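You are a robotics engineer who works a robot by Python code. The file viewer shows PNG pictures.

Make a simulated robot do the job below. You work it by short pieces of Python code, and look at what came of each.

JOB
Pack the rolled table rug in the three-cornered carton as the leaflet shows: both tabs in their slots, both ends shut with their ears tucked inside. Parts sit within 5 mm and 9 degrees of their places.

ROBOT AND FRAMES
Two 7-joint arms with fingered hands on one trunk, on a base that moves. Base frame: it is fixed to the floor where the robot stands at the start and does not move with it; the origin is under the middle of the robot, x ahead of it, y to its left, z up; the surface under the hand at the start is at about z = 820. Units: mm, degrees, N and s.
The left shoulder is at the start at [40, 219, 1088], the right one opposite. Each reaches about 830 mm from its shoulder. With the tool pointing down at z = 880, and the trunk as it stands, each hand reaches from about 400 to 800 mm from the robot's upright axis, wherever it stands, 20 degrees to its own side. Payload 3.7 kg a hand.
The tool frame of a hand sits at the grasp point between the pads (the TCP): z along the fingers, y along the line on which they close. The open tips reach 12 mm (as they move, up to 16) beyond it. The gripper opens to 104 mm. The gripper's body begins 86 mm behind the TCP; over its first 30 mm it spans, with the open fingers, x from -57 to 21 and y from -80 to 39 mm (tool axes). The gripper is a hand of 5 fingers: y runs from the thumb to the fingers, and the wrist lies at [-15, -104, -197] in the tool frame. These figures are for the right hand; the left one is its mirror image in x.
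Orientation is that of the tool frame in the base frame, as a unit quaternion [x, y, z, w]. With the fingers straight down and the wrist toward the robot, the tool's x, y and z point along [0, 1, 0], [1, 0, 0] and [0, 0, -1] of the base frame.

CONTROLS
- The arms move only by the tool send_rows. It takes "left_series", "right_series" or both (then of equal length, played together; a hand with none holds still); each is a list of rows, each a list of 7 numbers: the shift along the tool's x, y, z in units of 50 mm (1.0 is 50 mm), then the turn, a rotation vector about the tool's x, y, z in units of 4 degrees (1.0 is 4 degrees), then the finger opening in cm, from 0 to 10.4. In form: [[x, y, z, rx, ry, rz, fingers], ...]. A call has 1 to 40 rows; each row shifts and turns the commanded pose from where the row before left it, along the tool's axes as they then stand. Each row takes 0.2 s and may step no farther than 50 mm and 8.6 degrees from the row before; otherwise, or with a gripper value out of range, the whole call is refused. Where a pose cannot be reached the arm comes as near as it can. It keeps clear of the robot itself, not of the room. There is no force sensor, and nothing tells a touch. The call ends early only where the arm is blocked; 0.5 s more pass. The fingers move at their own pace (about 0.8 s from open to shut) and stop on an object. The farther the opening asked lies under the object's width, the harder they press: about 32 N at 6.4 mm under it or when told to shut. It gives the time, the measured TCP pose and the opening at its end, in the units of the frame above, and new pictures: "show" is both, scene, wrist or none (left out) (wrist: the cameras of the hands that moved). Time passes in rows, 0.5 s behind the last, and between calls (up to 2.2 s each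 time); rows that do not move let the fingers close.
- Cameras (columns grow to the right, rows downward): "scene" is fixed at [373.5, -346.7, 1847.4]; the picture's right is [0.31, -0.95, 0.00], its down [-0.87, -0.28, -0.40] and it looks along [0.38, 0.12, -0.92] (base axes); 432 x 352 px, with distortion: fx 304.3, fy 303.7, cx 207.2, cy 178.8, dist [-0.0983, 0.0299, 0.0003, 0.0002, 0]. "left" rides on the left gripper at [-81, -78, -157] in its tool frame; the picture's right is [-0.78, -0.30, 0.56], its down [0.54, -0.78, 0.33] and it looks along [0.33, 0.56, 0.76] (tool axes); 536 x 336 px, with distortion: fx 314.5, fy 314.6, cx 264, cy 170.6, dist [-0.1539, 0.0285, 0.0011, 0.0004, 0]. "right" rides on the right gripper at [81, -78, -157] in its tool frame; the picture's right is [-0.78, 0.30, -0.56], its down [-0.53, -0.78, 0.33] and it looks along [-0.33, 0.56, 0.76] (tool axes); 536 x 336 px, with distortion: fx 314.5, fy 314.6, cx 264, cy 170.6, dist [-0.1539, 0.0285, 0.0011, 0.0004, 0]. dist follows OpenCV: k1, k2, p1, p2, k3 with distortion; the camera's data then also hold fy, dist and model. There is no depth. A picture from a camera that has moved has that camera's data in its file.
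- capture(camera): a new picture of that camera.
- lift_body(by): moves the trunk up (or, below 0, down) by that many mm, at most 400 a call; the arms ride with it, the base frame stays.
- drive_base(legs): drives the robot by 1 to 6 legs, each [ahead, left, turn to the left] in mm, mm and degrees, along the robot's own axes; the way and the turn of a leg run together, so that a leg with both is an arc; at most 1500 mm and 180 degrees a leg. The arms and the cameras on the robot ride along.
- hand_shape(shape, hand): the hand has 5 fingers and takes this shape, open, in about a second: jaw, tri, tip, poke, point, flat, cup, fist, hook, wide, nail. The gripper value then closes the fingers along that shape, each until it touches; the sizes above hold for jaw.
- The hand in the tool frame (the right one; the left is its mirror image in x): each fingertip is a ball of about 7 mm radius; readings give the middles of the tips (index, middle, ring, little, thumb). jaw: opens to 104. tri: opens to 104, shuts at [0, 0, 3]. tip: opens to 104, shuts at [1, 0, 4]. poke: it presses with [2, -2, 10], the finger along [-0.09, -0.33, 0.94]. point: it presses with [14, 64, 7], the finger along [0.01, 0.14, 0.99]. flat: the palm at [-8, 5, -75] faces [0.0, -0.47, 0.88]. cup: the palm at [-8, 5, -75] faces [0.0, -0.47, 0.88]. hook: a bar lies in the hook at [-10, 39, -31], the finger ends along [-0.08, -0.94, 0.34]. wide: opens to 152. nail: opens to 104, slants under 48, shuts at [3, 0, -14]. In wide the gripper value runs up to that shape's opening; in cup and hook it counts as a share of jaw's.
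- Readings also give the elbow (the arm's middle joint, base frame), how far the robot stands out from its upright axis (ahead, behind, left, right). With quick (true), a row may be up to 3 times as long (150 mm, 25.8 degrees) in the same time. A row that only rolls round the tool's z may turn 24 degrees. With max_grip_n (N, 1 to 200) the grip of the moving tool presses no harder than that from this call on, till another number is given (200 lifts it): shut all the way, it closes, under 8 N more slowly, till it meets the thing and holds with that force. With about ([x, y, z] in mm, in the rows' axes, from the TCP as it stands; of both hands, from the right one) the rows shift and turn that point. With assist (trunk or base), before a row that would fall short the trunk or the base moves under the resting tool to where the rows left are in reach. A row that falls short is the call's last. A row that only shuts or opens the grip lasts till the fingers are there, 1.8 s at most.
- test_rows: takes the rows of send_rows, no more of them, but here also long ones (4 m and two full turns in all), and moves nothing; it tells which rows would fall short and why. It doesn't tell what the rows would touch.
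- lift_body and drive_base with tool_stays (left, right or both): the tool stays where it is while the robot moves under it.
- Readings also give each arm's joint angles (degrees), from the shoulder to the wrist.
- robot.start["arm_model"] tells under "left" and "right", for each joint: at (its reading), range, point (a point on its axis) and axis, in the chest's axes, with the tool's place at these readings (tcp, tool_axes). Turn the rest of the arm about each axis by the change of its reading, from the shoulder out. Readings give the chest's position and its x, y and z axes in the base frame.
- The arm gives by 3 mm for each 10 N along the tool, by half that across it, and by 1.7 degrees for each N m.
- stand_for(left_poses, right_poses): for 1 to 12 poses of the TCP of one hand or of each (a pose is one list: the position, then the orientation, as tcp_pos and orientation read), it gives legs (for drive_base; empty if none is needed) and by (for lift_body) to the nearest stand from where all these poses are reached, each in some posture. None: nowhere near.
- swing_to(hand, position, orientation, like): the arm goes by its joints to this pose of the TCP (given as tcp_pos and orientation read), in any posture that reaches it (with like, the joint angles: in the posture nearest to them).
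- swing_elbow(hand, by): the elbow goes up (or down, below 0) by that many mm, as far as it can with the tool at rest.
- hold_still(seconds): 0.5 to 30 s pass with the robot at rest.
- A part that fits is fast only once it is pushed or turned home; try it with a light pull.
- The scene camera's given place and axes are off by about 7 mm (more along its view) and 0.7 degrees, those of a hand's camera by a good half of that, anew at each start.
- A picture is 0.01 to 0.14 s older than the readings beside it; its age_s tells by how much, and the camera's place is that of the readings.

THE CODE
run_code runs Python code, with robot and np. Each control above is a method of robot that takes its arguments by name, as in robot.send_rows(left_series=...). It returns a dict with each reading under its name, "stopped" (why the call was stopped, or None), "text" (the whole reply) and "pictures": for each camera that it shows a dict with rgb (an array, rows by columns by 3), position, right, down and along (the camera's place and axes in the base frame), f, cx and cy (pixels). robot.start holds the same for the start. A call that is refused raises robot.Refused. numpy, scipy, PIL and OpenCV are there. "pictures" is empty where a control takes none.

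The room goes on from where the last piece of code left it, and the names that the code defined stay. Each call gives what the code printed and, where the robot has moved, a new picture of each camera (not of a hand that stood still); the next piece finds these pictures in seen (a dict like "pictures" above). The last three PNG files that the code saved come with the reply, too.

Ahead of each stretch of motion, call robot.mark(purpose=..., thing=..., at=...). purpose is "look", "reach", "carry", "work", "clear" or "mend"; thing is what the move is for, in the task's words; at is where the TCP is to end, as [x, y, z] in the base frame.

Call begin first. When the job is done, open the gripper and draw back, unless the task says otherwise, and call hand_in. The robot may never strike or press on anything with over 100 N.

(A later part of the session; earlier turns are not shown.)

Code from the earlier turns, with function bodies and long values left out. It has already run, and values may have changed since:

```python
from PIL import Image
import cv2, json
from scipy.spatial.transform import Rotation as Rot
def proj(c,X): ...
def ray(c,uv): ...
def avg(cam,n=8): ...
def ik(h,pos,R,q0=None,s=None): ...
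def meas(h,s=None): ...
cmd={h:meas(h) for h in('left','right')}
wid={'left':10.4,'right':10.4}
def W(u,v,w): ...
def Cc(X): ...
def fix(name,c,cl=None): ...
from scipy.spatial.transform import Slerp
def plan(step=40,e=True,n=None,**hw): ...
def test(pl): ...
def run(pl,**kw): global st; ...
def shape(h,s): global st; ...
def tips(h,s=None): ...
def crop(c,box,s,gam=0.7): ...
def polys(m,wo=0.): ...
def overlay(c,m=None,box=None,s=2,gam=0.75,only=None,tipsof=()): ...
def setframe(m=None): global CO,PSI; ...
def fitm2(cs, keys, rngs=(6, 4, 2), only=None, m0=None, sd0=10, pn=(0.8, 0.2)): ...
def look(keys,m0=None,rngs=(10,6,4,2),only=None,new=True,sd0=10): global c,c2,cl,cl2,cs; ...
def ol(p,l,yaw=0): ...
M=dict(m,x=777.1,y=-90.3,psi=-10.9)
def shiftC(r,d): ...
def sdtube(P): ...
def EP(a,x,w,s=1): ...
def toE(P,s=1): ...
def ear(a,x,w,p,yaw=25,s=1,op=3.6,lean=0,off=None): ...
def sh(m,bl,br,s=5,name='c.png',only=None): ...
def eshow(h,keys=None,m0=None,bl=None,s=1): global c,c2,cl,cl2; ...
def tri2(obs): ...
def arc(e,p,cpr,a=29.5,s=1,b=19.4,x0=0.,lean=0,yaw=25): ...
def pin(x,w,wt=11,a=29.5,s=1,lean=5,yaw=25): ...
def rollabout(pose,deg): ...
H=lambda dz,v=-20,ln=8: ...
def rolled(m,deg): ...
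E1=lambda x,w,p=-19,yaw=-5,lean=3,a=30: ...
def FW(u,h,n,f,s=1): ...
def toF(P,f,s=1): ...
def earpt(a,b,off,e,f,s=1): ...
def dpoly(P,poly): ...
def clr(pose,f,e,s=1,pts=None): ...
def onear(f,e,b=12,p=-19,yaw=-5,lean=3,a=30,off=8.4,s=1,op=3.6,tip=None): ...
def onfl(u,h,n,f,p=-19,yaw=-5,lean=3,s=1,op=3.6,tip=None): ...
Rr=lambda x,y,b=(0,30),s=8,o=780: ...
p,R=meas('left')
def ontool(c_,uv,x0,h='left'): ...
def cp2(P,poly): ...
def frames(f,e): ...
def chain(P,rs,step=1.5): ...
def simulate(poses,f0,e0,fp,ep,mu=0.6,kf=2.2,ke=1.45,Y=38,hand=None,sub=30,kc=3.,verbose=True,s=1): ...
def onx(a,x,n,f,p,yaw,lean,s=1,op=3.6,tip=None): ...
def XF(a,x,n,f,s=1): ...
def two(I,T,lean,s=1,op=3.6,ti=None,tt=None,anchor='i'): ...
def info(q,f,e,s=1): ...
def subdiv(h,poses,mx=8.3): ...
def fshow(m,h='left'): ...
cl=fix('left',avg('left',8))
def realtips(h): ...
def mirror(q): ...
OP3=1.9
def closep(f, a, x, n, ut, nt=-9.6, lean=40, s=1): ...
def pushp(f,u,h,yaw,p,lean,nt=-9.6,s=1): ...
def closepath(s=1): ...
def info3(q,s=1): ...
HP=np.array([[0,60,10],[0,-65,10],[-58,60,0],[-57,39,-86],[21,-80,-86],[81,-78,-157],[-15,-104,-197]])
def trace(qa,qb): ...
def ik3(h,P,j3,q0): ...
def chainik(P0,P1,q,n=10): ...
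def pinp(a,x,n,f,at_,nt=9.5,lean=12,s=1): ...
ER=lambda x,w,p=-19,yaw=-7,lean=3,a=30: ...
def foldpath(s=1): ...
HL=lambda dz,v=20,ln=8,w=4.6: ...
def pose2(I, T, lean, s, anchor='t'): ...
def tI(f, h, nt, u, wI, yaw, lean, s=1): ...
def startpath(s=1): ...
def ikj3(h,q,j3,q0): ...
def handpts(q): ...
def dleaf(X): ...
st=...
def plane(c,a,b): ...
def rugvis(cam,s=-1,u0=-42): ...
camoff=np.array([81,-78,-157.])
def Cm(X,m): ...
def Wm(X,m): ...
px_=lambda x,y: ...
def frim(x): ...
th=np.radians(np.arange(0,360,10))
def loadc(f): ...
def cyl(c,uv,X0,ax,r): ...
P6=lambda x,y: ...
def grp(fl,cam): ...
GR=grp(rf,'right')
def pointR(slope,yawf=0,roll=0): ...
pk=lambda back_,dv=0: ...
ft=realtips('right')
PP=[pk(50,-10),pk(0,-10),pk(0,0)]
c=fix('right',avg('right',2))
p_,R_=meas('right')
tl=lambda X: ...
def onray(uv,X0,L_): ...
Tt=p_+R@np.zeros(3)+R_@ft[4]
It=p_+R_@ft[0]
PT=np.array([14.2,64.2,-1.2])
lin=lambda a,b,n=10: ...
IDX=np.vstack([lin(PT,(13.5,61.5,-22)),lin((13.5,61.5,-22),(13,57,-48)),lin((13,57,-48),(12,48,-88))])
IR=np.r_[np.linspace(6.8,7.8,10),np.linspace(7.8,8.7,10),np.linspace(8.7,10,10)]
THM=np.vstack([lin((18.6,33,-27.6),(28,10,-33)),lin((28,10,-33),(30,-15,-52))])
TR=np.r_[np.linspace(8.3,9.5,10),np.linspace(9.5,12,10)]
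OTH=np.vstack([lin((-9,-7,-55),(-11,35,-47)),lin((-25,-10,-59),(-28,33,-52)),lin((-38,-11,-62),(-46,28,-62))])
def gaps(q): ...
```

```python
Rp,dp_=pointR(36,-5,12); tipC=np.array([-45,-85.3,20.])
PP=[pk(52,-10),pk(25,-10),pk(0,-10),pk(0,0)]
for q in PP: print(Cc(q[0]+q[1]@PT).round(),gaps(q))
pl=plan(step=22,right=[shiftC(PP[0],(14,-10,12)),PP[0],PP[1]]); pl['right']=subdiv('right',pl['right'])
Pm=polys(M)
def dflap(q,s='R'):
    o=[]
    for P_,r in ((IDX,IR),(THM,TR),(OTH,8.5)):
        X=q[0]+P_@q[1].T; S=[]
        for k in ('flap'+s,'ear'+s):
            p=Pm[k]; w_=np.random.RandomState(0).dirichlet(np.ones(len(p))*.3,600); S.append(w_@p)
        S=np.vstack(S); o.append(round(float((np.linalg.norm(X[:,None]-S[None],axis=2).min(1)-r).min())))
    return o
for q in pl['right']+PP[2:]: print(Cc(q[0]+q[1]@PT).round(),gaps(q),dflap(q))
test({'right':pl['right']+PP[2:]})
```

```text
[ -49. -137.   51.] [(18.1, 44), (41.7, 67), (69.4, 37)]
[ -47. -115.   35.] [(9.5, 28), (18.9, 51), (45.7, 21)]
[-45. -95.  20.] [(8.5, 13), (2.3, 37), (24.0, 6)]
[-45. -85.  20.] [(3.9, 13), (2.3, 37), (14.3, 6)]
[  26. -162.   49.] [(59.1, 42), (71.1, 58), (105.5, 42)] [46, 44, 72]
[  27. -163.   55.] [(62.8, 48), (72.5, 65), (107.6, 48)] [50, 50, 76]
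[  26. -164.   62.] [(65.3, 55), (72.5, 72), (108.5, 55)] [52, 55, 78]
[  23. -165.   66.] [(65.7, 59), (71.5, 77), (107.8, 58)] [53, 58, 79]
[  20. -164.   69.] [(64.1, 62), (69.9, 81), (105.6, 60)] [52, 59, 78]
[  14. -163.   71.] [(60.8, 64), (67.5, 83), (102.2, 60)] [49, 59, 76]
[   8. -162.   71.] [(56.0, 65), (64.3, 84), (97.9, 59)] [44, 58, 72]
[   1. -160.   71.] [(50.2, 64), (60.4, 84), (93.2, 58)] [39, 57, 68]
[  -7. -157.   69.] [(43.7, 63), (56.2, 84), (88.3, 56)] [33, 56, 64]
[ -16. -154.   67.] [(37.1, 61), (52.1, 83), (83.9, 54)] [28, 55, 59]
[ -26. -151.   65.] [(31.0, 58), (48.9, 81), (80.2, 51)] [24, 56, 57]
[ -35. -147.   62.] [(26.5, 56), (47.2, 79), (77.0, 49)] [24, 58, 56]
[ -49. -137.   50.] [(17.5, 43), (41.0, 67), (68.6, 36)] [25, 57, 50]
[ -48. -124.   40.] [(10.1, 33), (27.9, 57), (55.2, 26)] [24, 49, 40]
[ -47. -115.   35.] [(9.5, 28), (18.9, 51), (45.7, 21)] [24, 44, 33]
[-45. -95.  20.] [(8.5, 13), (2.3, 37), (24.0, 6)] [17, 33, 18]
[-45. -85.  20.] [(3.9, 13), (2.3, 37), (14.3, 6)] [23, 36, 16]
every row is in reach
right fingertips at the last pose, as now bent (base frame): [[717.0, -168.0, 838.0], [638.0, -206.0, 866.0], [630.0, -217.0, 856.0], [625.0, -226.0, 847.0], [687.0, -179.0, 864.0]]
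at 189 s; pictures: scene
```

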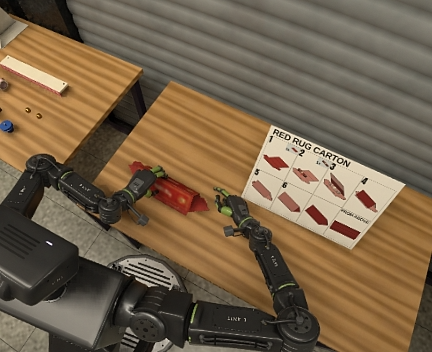

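```python
pl=plan(step=26,right=[shiftC(PP[0],(5,-3,2)),PP[1]]); pl['right']=subdiv('right',pl['right'])
print([(Cc(q[0]+q[1]@PT).round().astype(int).tolist(),gaps(q)[0][0],min(dflap(q))) for q in pl['right']])
assert min(min(dflap(q)) for q in pl['right'])>8 and min(min(g[0] for g in gaps(q)) for q in pl['right'])>6
run(pl)
m=look(['x','y','psi'],m0=M,rngs=(4,3,2),only=['base','lid','wall','slotL','slotR'])
print(Cc(Wm((-42,-113.5,0),m)).round(1),'tip',Cc(meas('right')[0]+meas('right')[1]@PT).round(1),Cc(tips('right')[[0,4]]).round(1))
q=proj(c2,W(-42,-113,35))[0].astype(int); ql=proj(cl2,W(-42,-113,35))[0].astype(int); print(q,ql)
Image.fromarray(np.hstack([overlay(c2,m,(q[0]-70,q[1]-70,q[0]+70,q[1]+70),6,0.55,tipsof=['right']),overlay(cl2,m,(396,ql[1]-70,536,ql[1]+70),6,0.55,tipsof=['right'])])).save('c.png')
```

```text
[([20, -162, 48], 55.7, 41), ([12, -163, 53], 54.2, 37), ([3, -165, 58], 52.0, 32), ([-5, -165, 61], 49.4, 29), ([-13, -164, 62], 46.3, 26), ([-20, -162, 62], 42.8, 24), ([-26, -159, 62], 39.1, 22), ([-32, -155, 60], 35.1, 20), ([-37, -151, 58], 31.0, 20), ([-41, -146, 55], 26.9, 20), ([-44, -139, 52], 21.0, 23), ([-46, -125, 42], 11.3, 24), ([-47, -115, 35], 9.5, 24)]
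t 191.8 stopped None
right C [-112.7 -119.    34.9] err [-0.3 -0.5 -1.2] rot [-0.1  0.2  0.1] w 0.0 q [ -9.  86. -21. 143.  30. -27. 118.]
[77, 101] med px 0.41 {'x': (777.4, 0.7), 'y': (-95.2, 0.8), 'psi': (-11.7, 0.2)}
[ -43.3 -115.5    0. ] tip [ -47.  -115.9   33.2] [[ -48.1 -114.6   32.9]
 [ -76.3 -132.5   58.3]]
[267 125] [467 127]
at 192 s; pictures: scene, right, a.png, b.png, c.png
```

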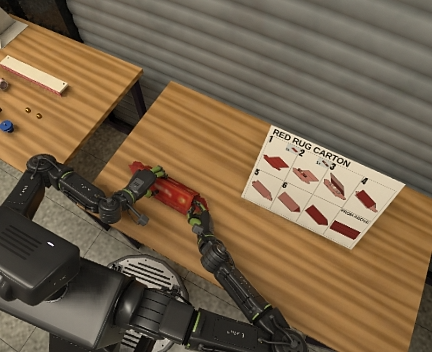

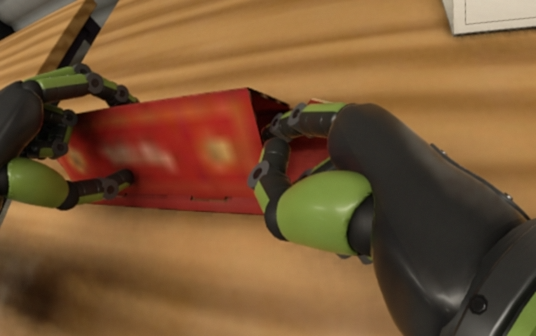

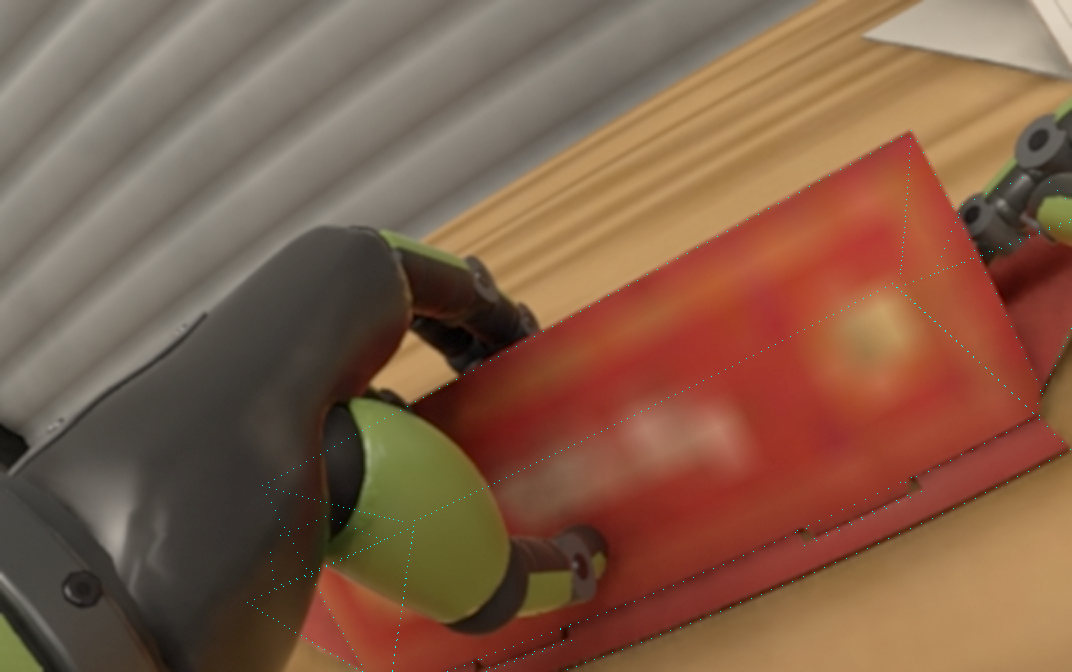

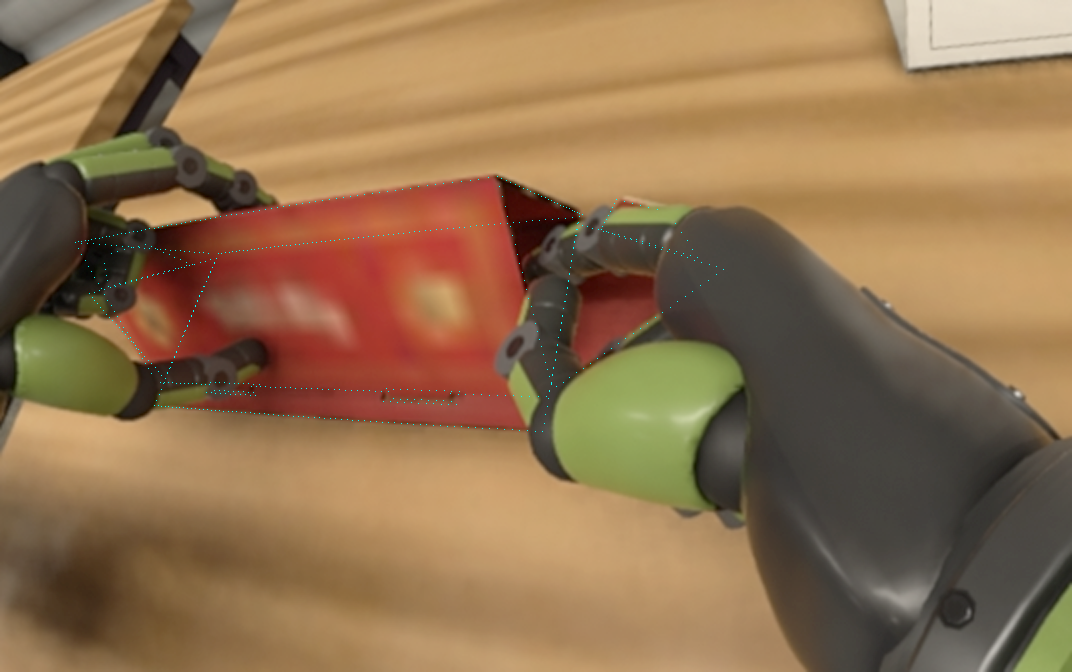

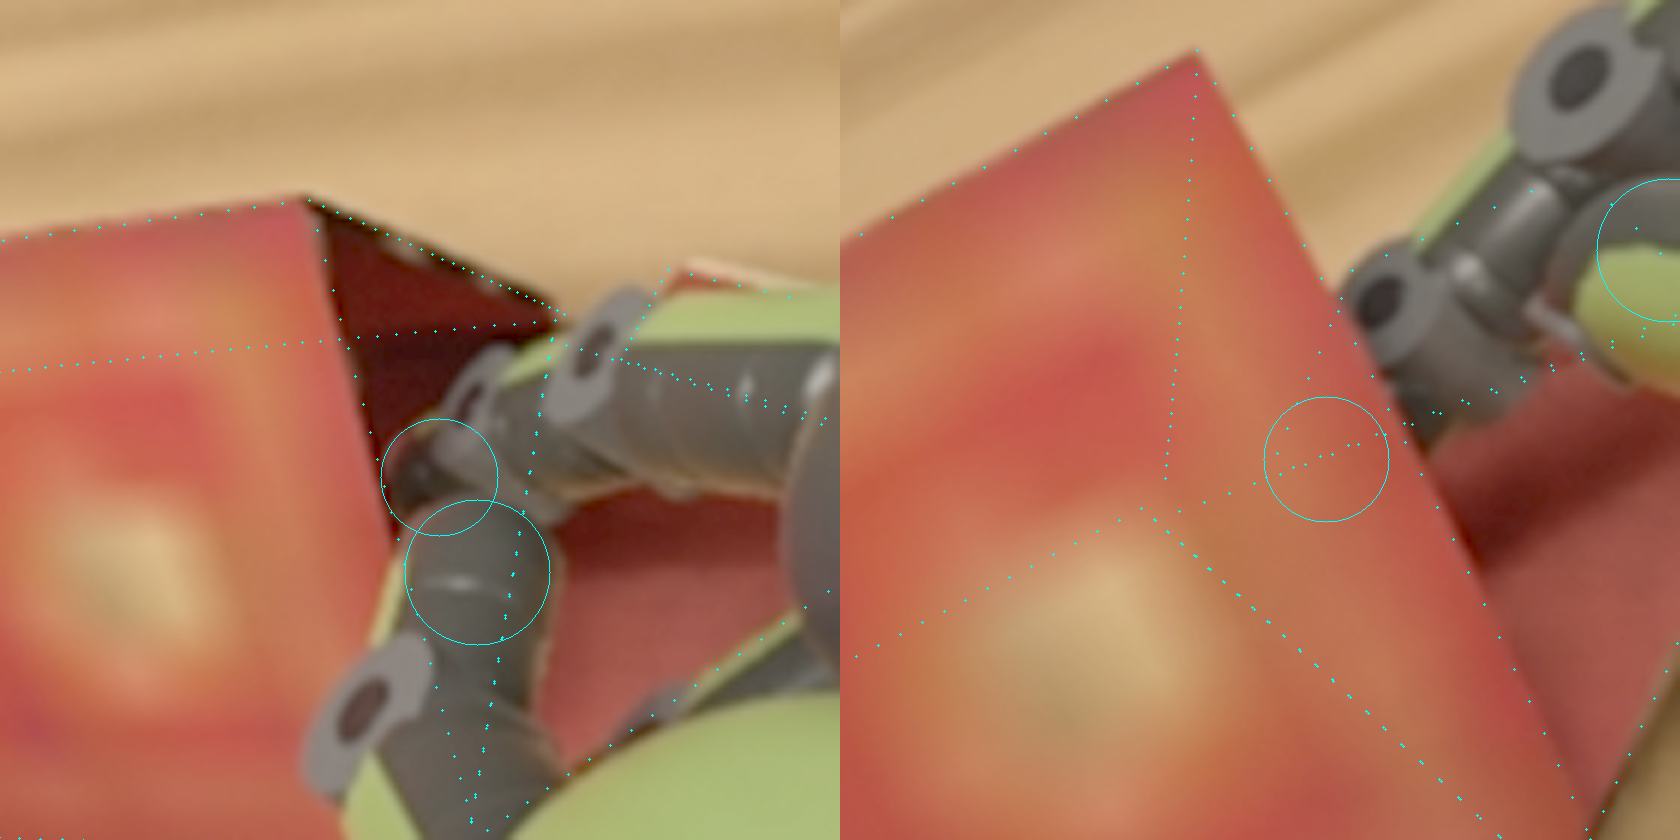

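```python
print(st['right_fingertips'],realtips('right').tolist())
for pn in ((0.05,0.02),):
    mr_,_=fitm2([c],['x','y','psi'],(4,3,2),only=['base','lid','wall','slotR'],m0=m,pn=pn); print(Cc(Wm((-42,-113.5,0),mr_)).round(1))
    ml_,_=fitm2([cl],['x','y','psi'],(4,3,2),only=['base','lid','wall','slotR'],m0=m,pn=pn); print(Cc(Wm((-42,-113.5,0),ml_)).round(1))
# ridge end by triangulation of right-camera views
c1183=GR[-1][2]; c1173=GR[-2][2]
print([proj(x,W(-41.6,-113.5,78)).round(1) for x in (c,c1183,c1173)])
ims=[]
for x in (c,c1183,c1173):
    q=proj(x,W(-41.6,-113.5,78))[0].round().astype(int); b_=(q[0]-15,q[1]-15,q[0]+15,q[1]+15); print(b_); ims.append(overlay(x,M,b_,18,0.7,only=['lid','wall']))
Image.fromarray(np.hstack(ims)).save('c.png')
Image.fromarray(overlay(c,mr_,(197,55,337,195),6,0.55,tipsof=['right'])).save('b.png')
```

```text
[[14.5, 63.1, 0.1], [-8.3, -6.7, -58.7], [-25.4, -8.4, -63.3], [-36.7, -10.0, -67.3], [18.4, 31.4, -27.0]] [[14.1, 63.2, 0.1], [-9.2, -6.8, -58.0], [-24.9, -8.8, -63.3], [-36.9, -9.8, -66.9], [18.1, 31.0, -27.0]]
[100] med px 0.36 {'x': (777.6, 0.2), 'y': (-96.2, 0.4), 'psi': (-11.7, 0.1)}
[ -42.8 -116.5    0. ]
[77] med px 0.42 {'x': (777.7, 0.1), 'y': (-93.5, 0.2), 'psi': (-11.8, 0.1)}
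[ -43.4 -113.8    0. ]
[array([[242.8,  85.5]]), array([[141.5, 101.1]]), array([[153.9, 165.4]])]
(np.int64(228), np.int64(70), np.int64(258), np.int64(100))
(np.int64(126), np.int64(86), np.int64(156), np.int64(116))
(np.int64(139), np.int64(150), np.int64(169), np.int64(180))
at 192 s; pictures: scene, c.png, b.png
```

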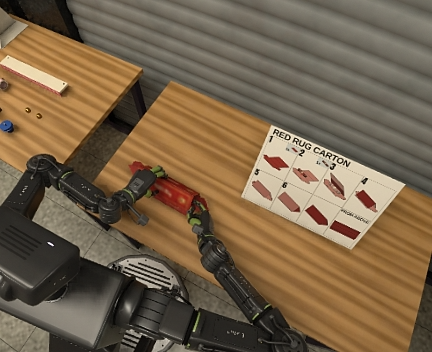

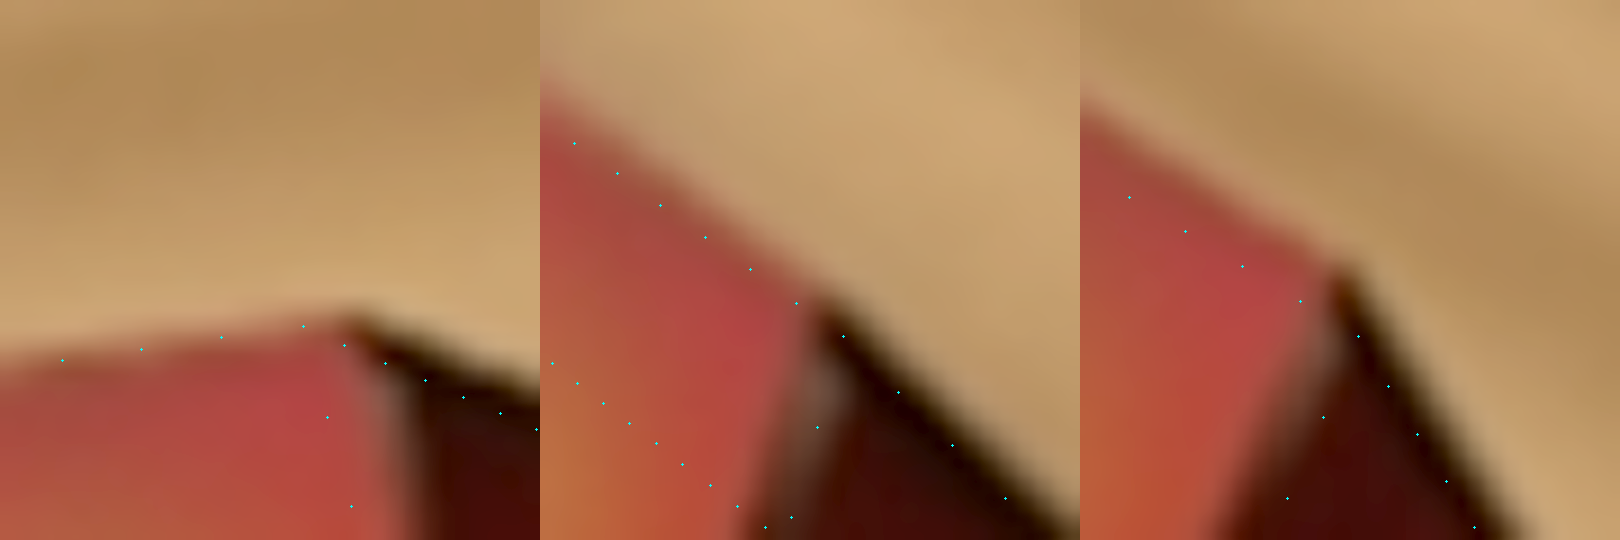

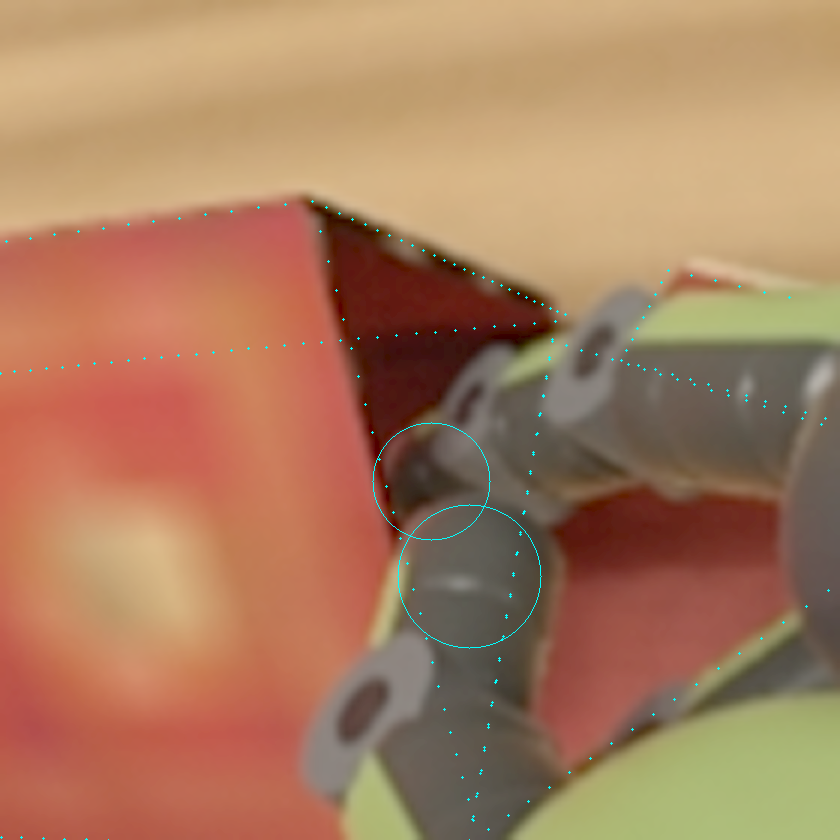

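```python
PT=np.array([14.1,63.2,0.1]); tipC=np.array([-45.5,-85.4,20.5])
ins=[pk(14,-10),pk(5,-10),pk(0,-8.5),pk(0,-5),pk(0,-2),pk(0,0),pk(0,0),pk(0,0)]
outp=[pk(0,-5),pk(8,-11),pk(28,-11),pk(52,-11)]
wp2=(W(-30,-195,36),ol(12,38,25),wid['right']); print('leaflet gap',dleaf(Cc(wp2[0]+HP@wp2[1].T)), Cc(wp2[0]+HP@wp2[1].T)[:,2].min(),rugvis(Cc(wp2[0]+wp2[1]@camoff)))
sv=cmd['right']; cmd['right']=outp[-1][:2]; bk=subdiv('right',plan(step=26,right=[wp2])['right']); cmd['right']=sv
P=ins+outp+bk
print([(Cc(q[0]+q[1]@PT).round().astype(int).tolist(),min(g[0] for g in gaps(q)),min(dflap(q))) for q in P])
test({'right':P})
```

```text
leaflet gap 35.658590269637486 13.546649341731948 ######...................###########
[([-46, -107, 29], 9.7, 21), ([-46, -99, 23], 4.7, 18), ([-46, -94, 20], 2.3, 19), ([-46, -90, 20], 2.3, 18), ([-46, -87, 20], 2.3, 17), ([-45, -85, 20], 2.3, 16), ([-45, -85, 20], 2.3, 16), ([-45, -85, 20], 2.3, 16), ([-46, -90, 20], 2.3, 18), ([-46, -103, 25], 7.1, 19), ([-47, -119, 37], 10.5, 23), ([-49, -138, 51], 20.1, 25), ([-45, -139, 52], 22.1, 22), ([-39, -141, 53], 22.9, 18), ([-30, -143, 54], 23.8, 16), ([-23, -145, 55], 26.6, 16), ([-15, -148, 56], 30.6, 19), ([-8, -150, 56], 35.4, 23), ([-1, -152, 57], 40.5, 28), ([6, -154, 57], 45.9, 33), ([12, -156, 58], 51.2, 39), ([17, -158, 58], 55.5, 43), ([20, -160, 58], 57.9, 46)]
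every row is in reach
right fingertips at the last pose, as now bent (base frame): [[766.0, -253.0, 876.0], [707.0, -324.0, 892.0], [710.0, -339.0, 886.0], [712.0, -351.0, 882.0], [735.0, -275.0, 892.0]]
at 192 s; pictures: scene
```

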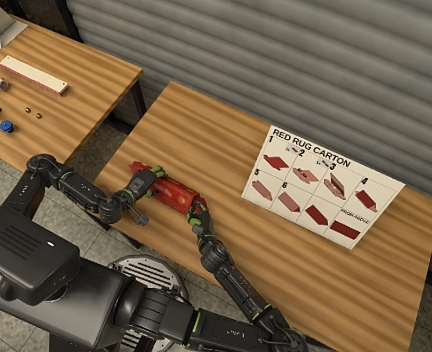

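```python
robot.mark(purpose='mend',thing='rolled table rug',at=[float(x) for x in pk(0,0)[0]])
run({'right':ins[:-1]}); print('tip',Cc(meas('right')[0]+meas('right')[1]@PT).round(1),Cc(tips('right')[0]).round(1))
robot.mark(purpose='reach',thing='right end flap',at=[float(x) for x in wp2[0]])
run({'right':outp+bk})
m=look(['x','y','psi','fR','eR'],m0=M,rngs=(5,3,2),sd0=10)
c2=dict(c2); c2['rgb']=avg('right',10)['rgb']
q=proj(c2,W(-42,-100,25))[0]; box=(int(q[0]-50),int(q[1]-55),int(q[0]+70),int(q[1]+55)); print(box)
im=overlay(c2,m,box,8,0.42)
for rr2,v0 in ((17.5,-76),(0.3,-78.5)):
    for q in (proj(c2,Wm(np.c_[-41.6+rr2*np.cos(th),np.full(36,v0),19.5+rr2*np.sin(th)],m))+.5-box[:2])*8: cv2.circle(im,(int(q[0]),int(q[1])),2,(255,255,0),-1)
Image.fromarray(im).save('c.png')
```

```text
t 193.2 stopped None
right C [-110.2  -88.7   20.9] err [-0.1  0.9 -1.6] rot [ 0.   0.2 -0.1] w 0.0 q [ -1.  70. -25. 142.  34. -40. 106.]
tip [-45.6 -84.7  18.7] [-46.5 -86.   18.3]
t 196.9 stopped None
right C [ -31.7 -196.2   37.4] err [-1.7 -1.2  1.4] rot [ 0.1 -0.  -0.1] w 0.0 q [-32. 101.   3. 116.  -4.  15. 124.]
[92, 140] med px 0.41 {'x': (777.7, 0.7), 'y': (-94.5, 0.8), 'psi': (-11.6, 0.1), 'fR': (16.7, 0.4), 'eR': (75.6, 1.0)}
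(107, 116, 227, 226)
at 197 s; pictures: scene, right, a.png, b.png, c.png
```

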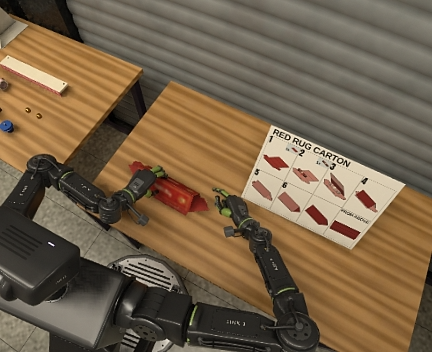

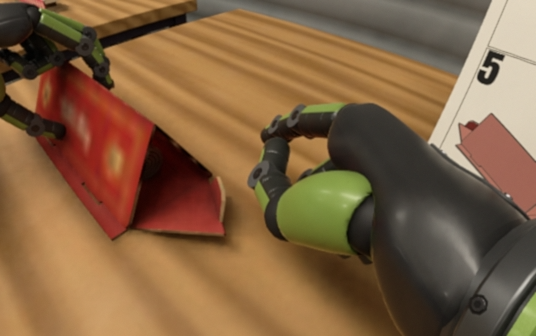

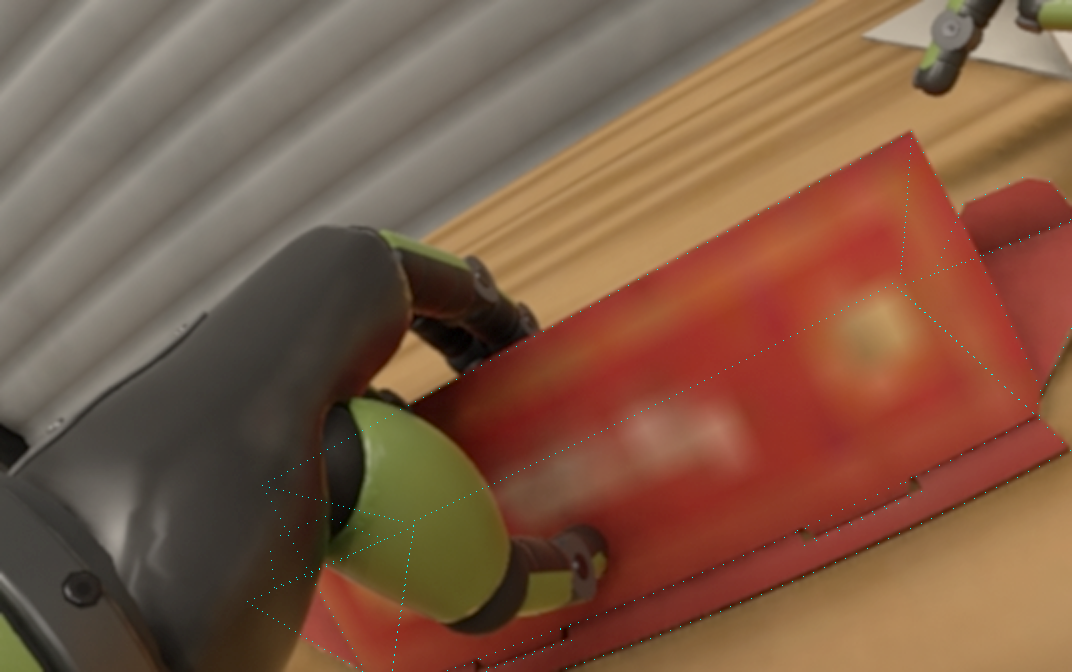

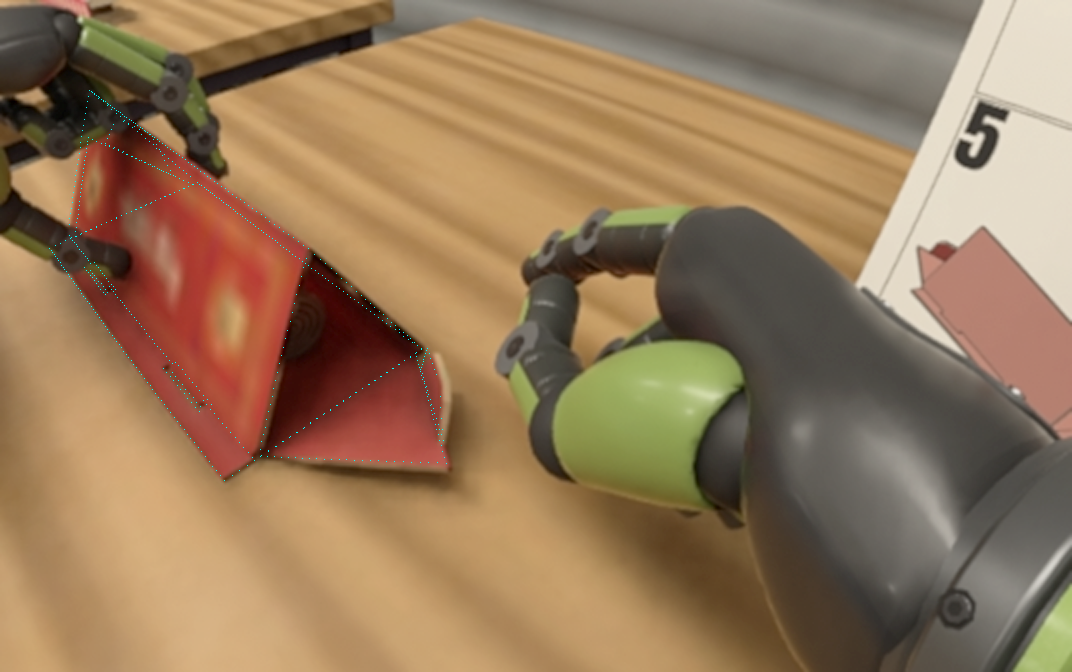

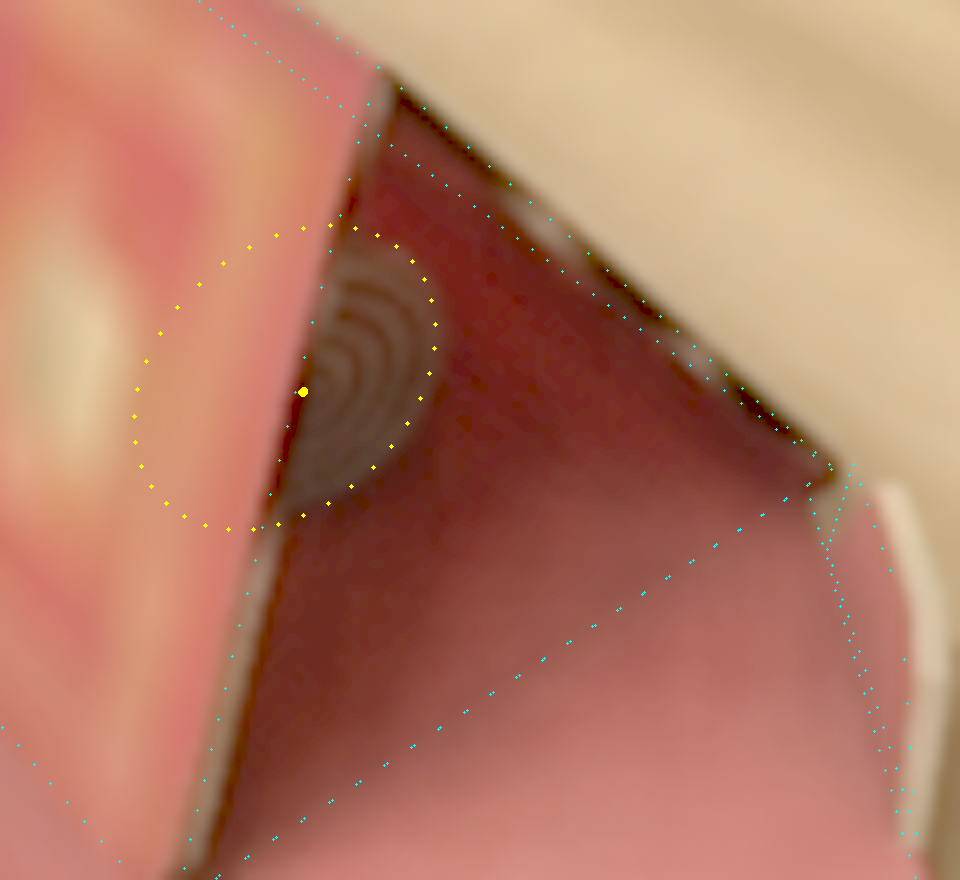

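```python
M.update(x=777.7,y=-94.0,psi=-11.5,fR=16.7,eR=75.8); setframe(M)
shape('right','nail')
cp=startpath(-1)+closepath(-1)[1:]
a0=shiftC(cp[0],(0,0,1.5))
pl=plan(n=7,right=[a0]); P=[(p[0],p[1],OP3) for p in subdiv('right',pl['right'])]
# stay up until the fingers have come together
P=[(p[0]+[0,0,dz],p[1],p[2]) for p,dz in zip(P,[1,4,7,7,4,1]+[0]*9)]
print([Cc(p[0]).round().tolist() for p in P])
robot.mark(purpose='reach',thing='right end flap',at=[float(x) for x in a0[0]])
run({'right':P})
print(realtips('right').tolist())
m=look(['x','y','psi','fR','eR'],m0=M,rngs=(4,3,2),sd0=10); fshow(m,'right')
mr_,_=fitm2([c],['x','y','psi','fR','eR'],(3,2),m0=m,pn=(0.05,0.02)); print(Cc(Wm((-42,-113.5,0),mr_)).round(1))
```

```text
97.8 [[1.0, 57.4, 3.2], [-8.7, -5.2, -48.1], [-24.6, -7.3, -56.0], [-36.0, -9.9, -64.4], [1.1, -57.1, 2.9]]
[[-28.0, -193.0, 34.0], [-28.0, -191.0, 33.0], [-27.0, -189.0, 30.0], [-27.0, -186.0, 24.0], [-26.0, -184.0, 15.0], [-25.0, -182.0, 7.0], [-25.0, -181.0, 3.0]]
t 199.8 stopped None
right C [ -25.9 -181.1    3.4] err [-0.9 -0.3  0.2] rot [-0.1  0.1  0.1] w 19.6 q [-44. 110.   9. 130.  -4. -23. 129.]
[[2.9, 15.1, -14.0], [-9.0, -4.1, -46.7], [-25.4, -7.0, -55.7], [-35.9, -7.9, -61.6], [1.8, -17.9, -15.8]]
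[91, 88] med px 0.51 {'x': (777.9, 0.7), 'y': (-94.2, 0.8), 'psi': (-11.7, 0.2), 'fR': (16.6, 0.5), 'eR': (78.4, 1.0)}
boxes (196, 150, 326, 290) (436, 66, 536, 171)
[2.4, 15.0, -13.9] [2.0, -17.5, -16.9] a,x,n [[54.8, 27.4, -2.8], [76.2, 3.4, -8.5]]
[90] med px 0.62 {'x': (779.8, 0.2), 'y': (-94.2, 0.4), 'psi': (-11.7, 0.2), 'fR': (16.5, 0.6), 'eR': (75.6, 1.0)}
[ -40.4 -113.1    0. ]
at 200 s; pictures: scene, right, a.png, b.png, c.png
```

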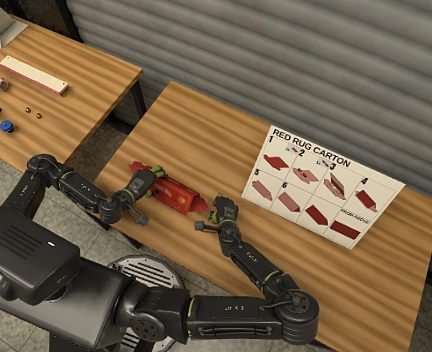

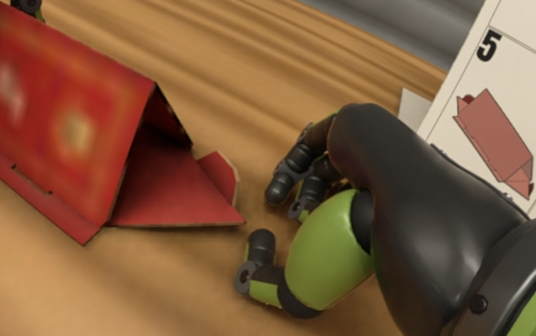

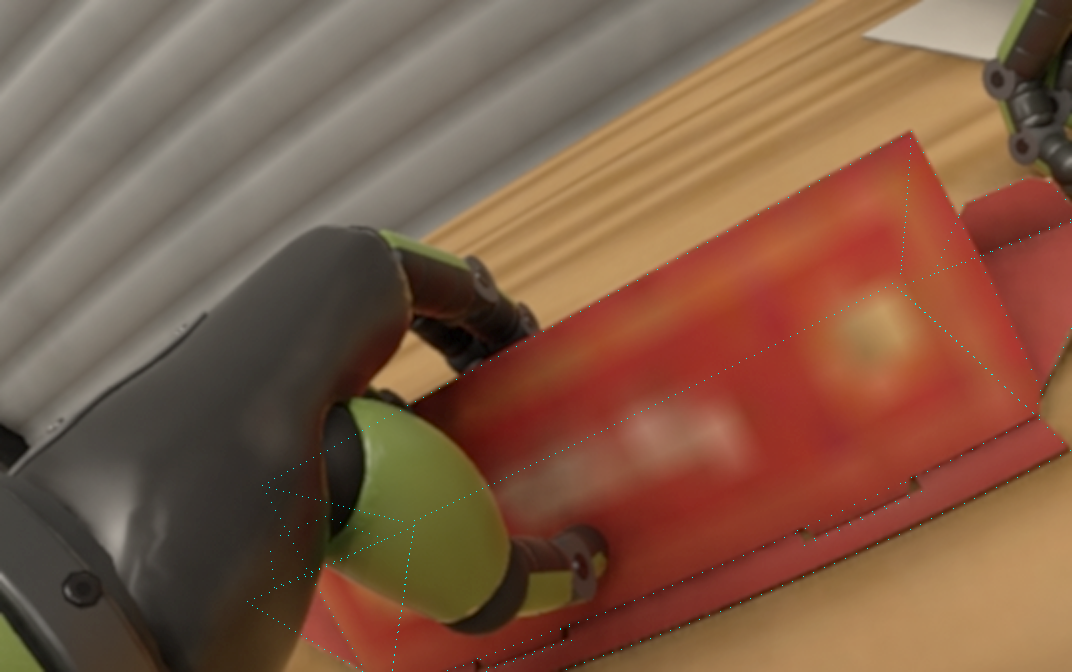

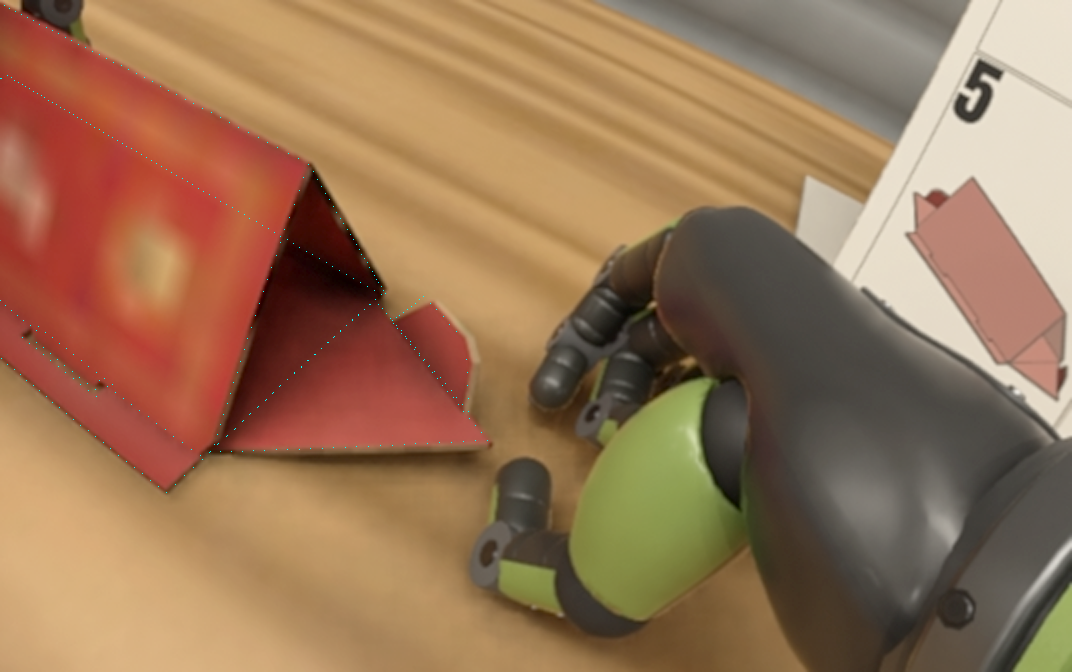

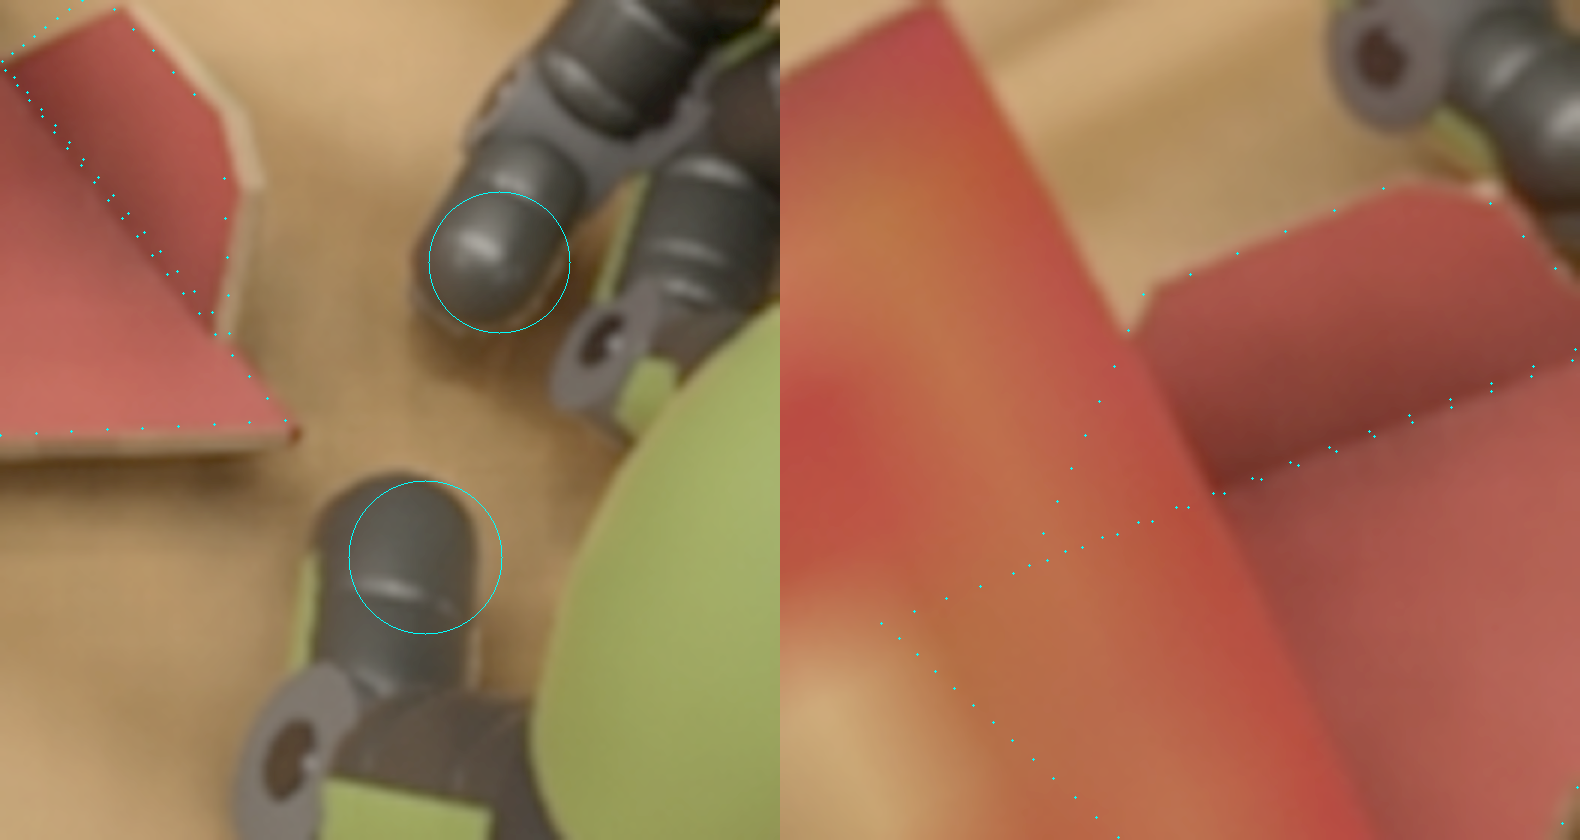

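```python
CR=np.array([1.4,0.2,-0.2])
cq=[shiftC(q,CR) for q in cp]
half=lambda a,b:((a[0]+b[0])/2,Slerp([0,1],Rot.from_matrix([a[1],b[1]]))(0.5).as_matrix(),b[2])
P=subdiv('right',[half(cq[0],cq[1])]+cq[1:9]); print(len(P))
robot.mark(purpose='work',thing='right end flap and its ear',at=[float(x) for x in cq[-1][0]])
run({'right':P})
print(realtips('right').tolist())
m=dict(M); m.update(fR=47,eR=100)
m=look(['x','y','psi','fR','eR'],m0=m,rngs=(4,3,2),sd0=10); fshow(m,'right')
```

```text
9
t 202.1 stopped None
t: 202.1
left_tcp_pos: [728.5, -64.4, 862.7]
left_orientation: [0.753, 0.61, 0.098, 0.224]
left_width: 47.4
left_shape: tri
left_fingertips: [[-8.3, 32.0, 4.5], [8.8, 32.5, 3.8], [25.3, -4.9, -61.8], [36.9, -6.8, -67.3], [-1.7, -29.7, 3.0]]
left_joint angles: [64.4, 21.3, -89.7, 127.6, 0.9, -91.2, 90.6]
left_elbow: [617.1, 297.3, 958.7]
right_tcp_pos: [725.0, -222.4, 833.3]
right_orientation: [0.56, 0.749, 0.346, -0.068]
right_width: 19.5
right_shape: nail
right_fingertips: [[2.9, 17.1, -13.4], [-9.0, -3.8, -47.1], [-25.0, -7.2, -55.5], [-35.9, -8.7, -61.9], [2.2, -18.3, -15.3]]
right_joint angles: [-67.5, 104.7, 27.6, 125.2, -63.5, -22.2, 171.6]
right_elbow: [428.5, -542.4, 1107.2]
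right hand out of reach, approached as far as the arm can: row 8 (row 8: joint 1, 7 at its end (1 is at the shoulder); short by 5.0 mm and 7.0 degrees)
right joints allow a turn about the tool's z of: [200.0, 0.0]
trunk travel left (down, up): [-325.0, 146.0]
robot x, y, heading: [300.0, -16.8, -0.3]
stands out: [478.0, 386.0, 373.0, 600.0]
chest position: [302.1, -19.4, 1089.3]
chest axes: [[1.0, -0.0063, 0.0001], [0.0063, 1.0, 0.0014], [-0.0001, -0.0014, 1.0]]
right C [ -26.  -136.3   14.8] err [ 6.1 -5.9 -7.8] rot [ -3.5  -3.  -13.4] w 19.5 q [-68. 105.  28. 125. -64. -22. 172.]
[[-8.3, 14.6, -18.4], [-11.3, -11.4, -50.3], [-25.4, -17.5, -60.3], [-34.8, -20.9, -68.7], [-4.7, -20.0, -15.2]]
[89, 107] med px 0.43 {'x': (777.3, 0.7), 'y': (-94.5, 0.8), 'psi': (-11.7, 0.2), 'fR': (42.4, 0.5), 'eR': (87.9, 2.2)}
boxes (196, 150, 326, 290) (436, 65, 536, 170)
[2.9, 17.1, -13.4] [2.2, -18.3, -15.3] a,x,n [[28.2, 10.1, 5.8], [42.2, -16.1, -13.5]]
at 202 s; pictures: scene, right, a.png, b.png, c.png
```

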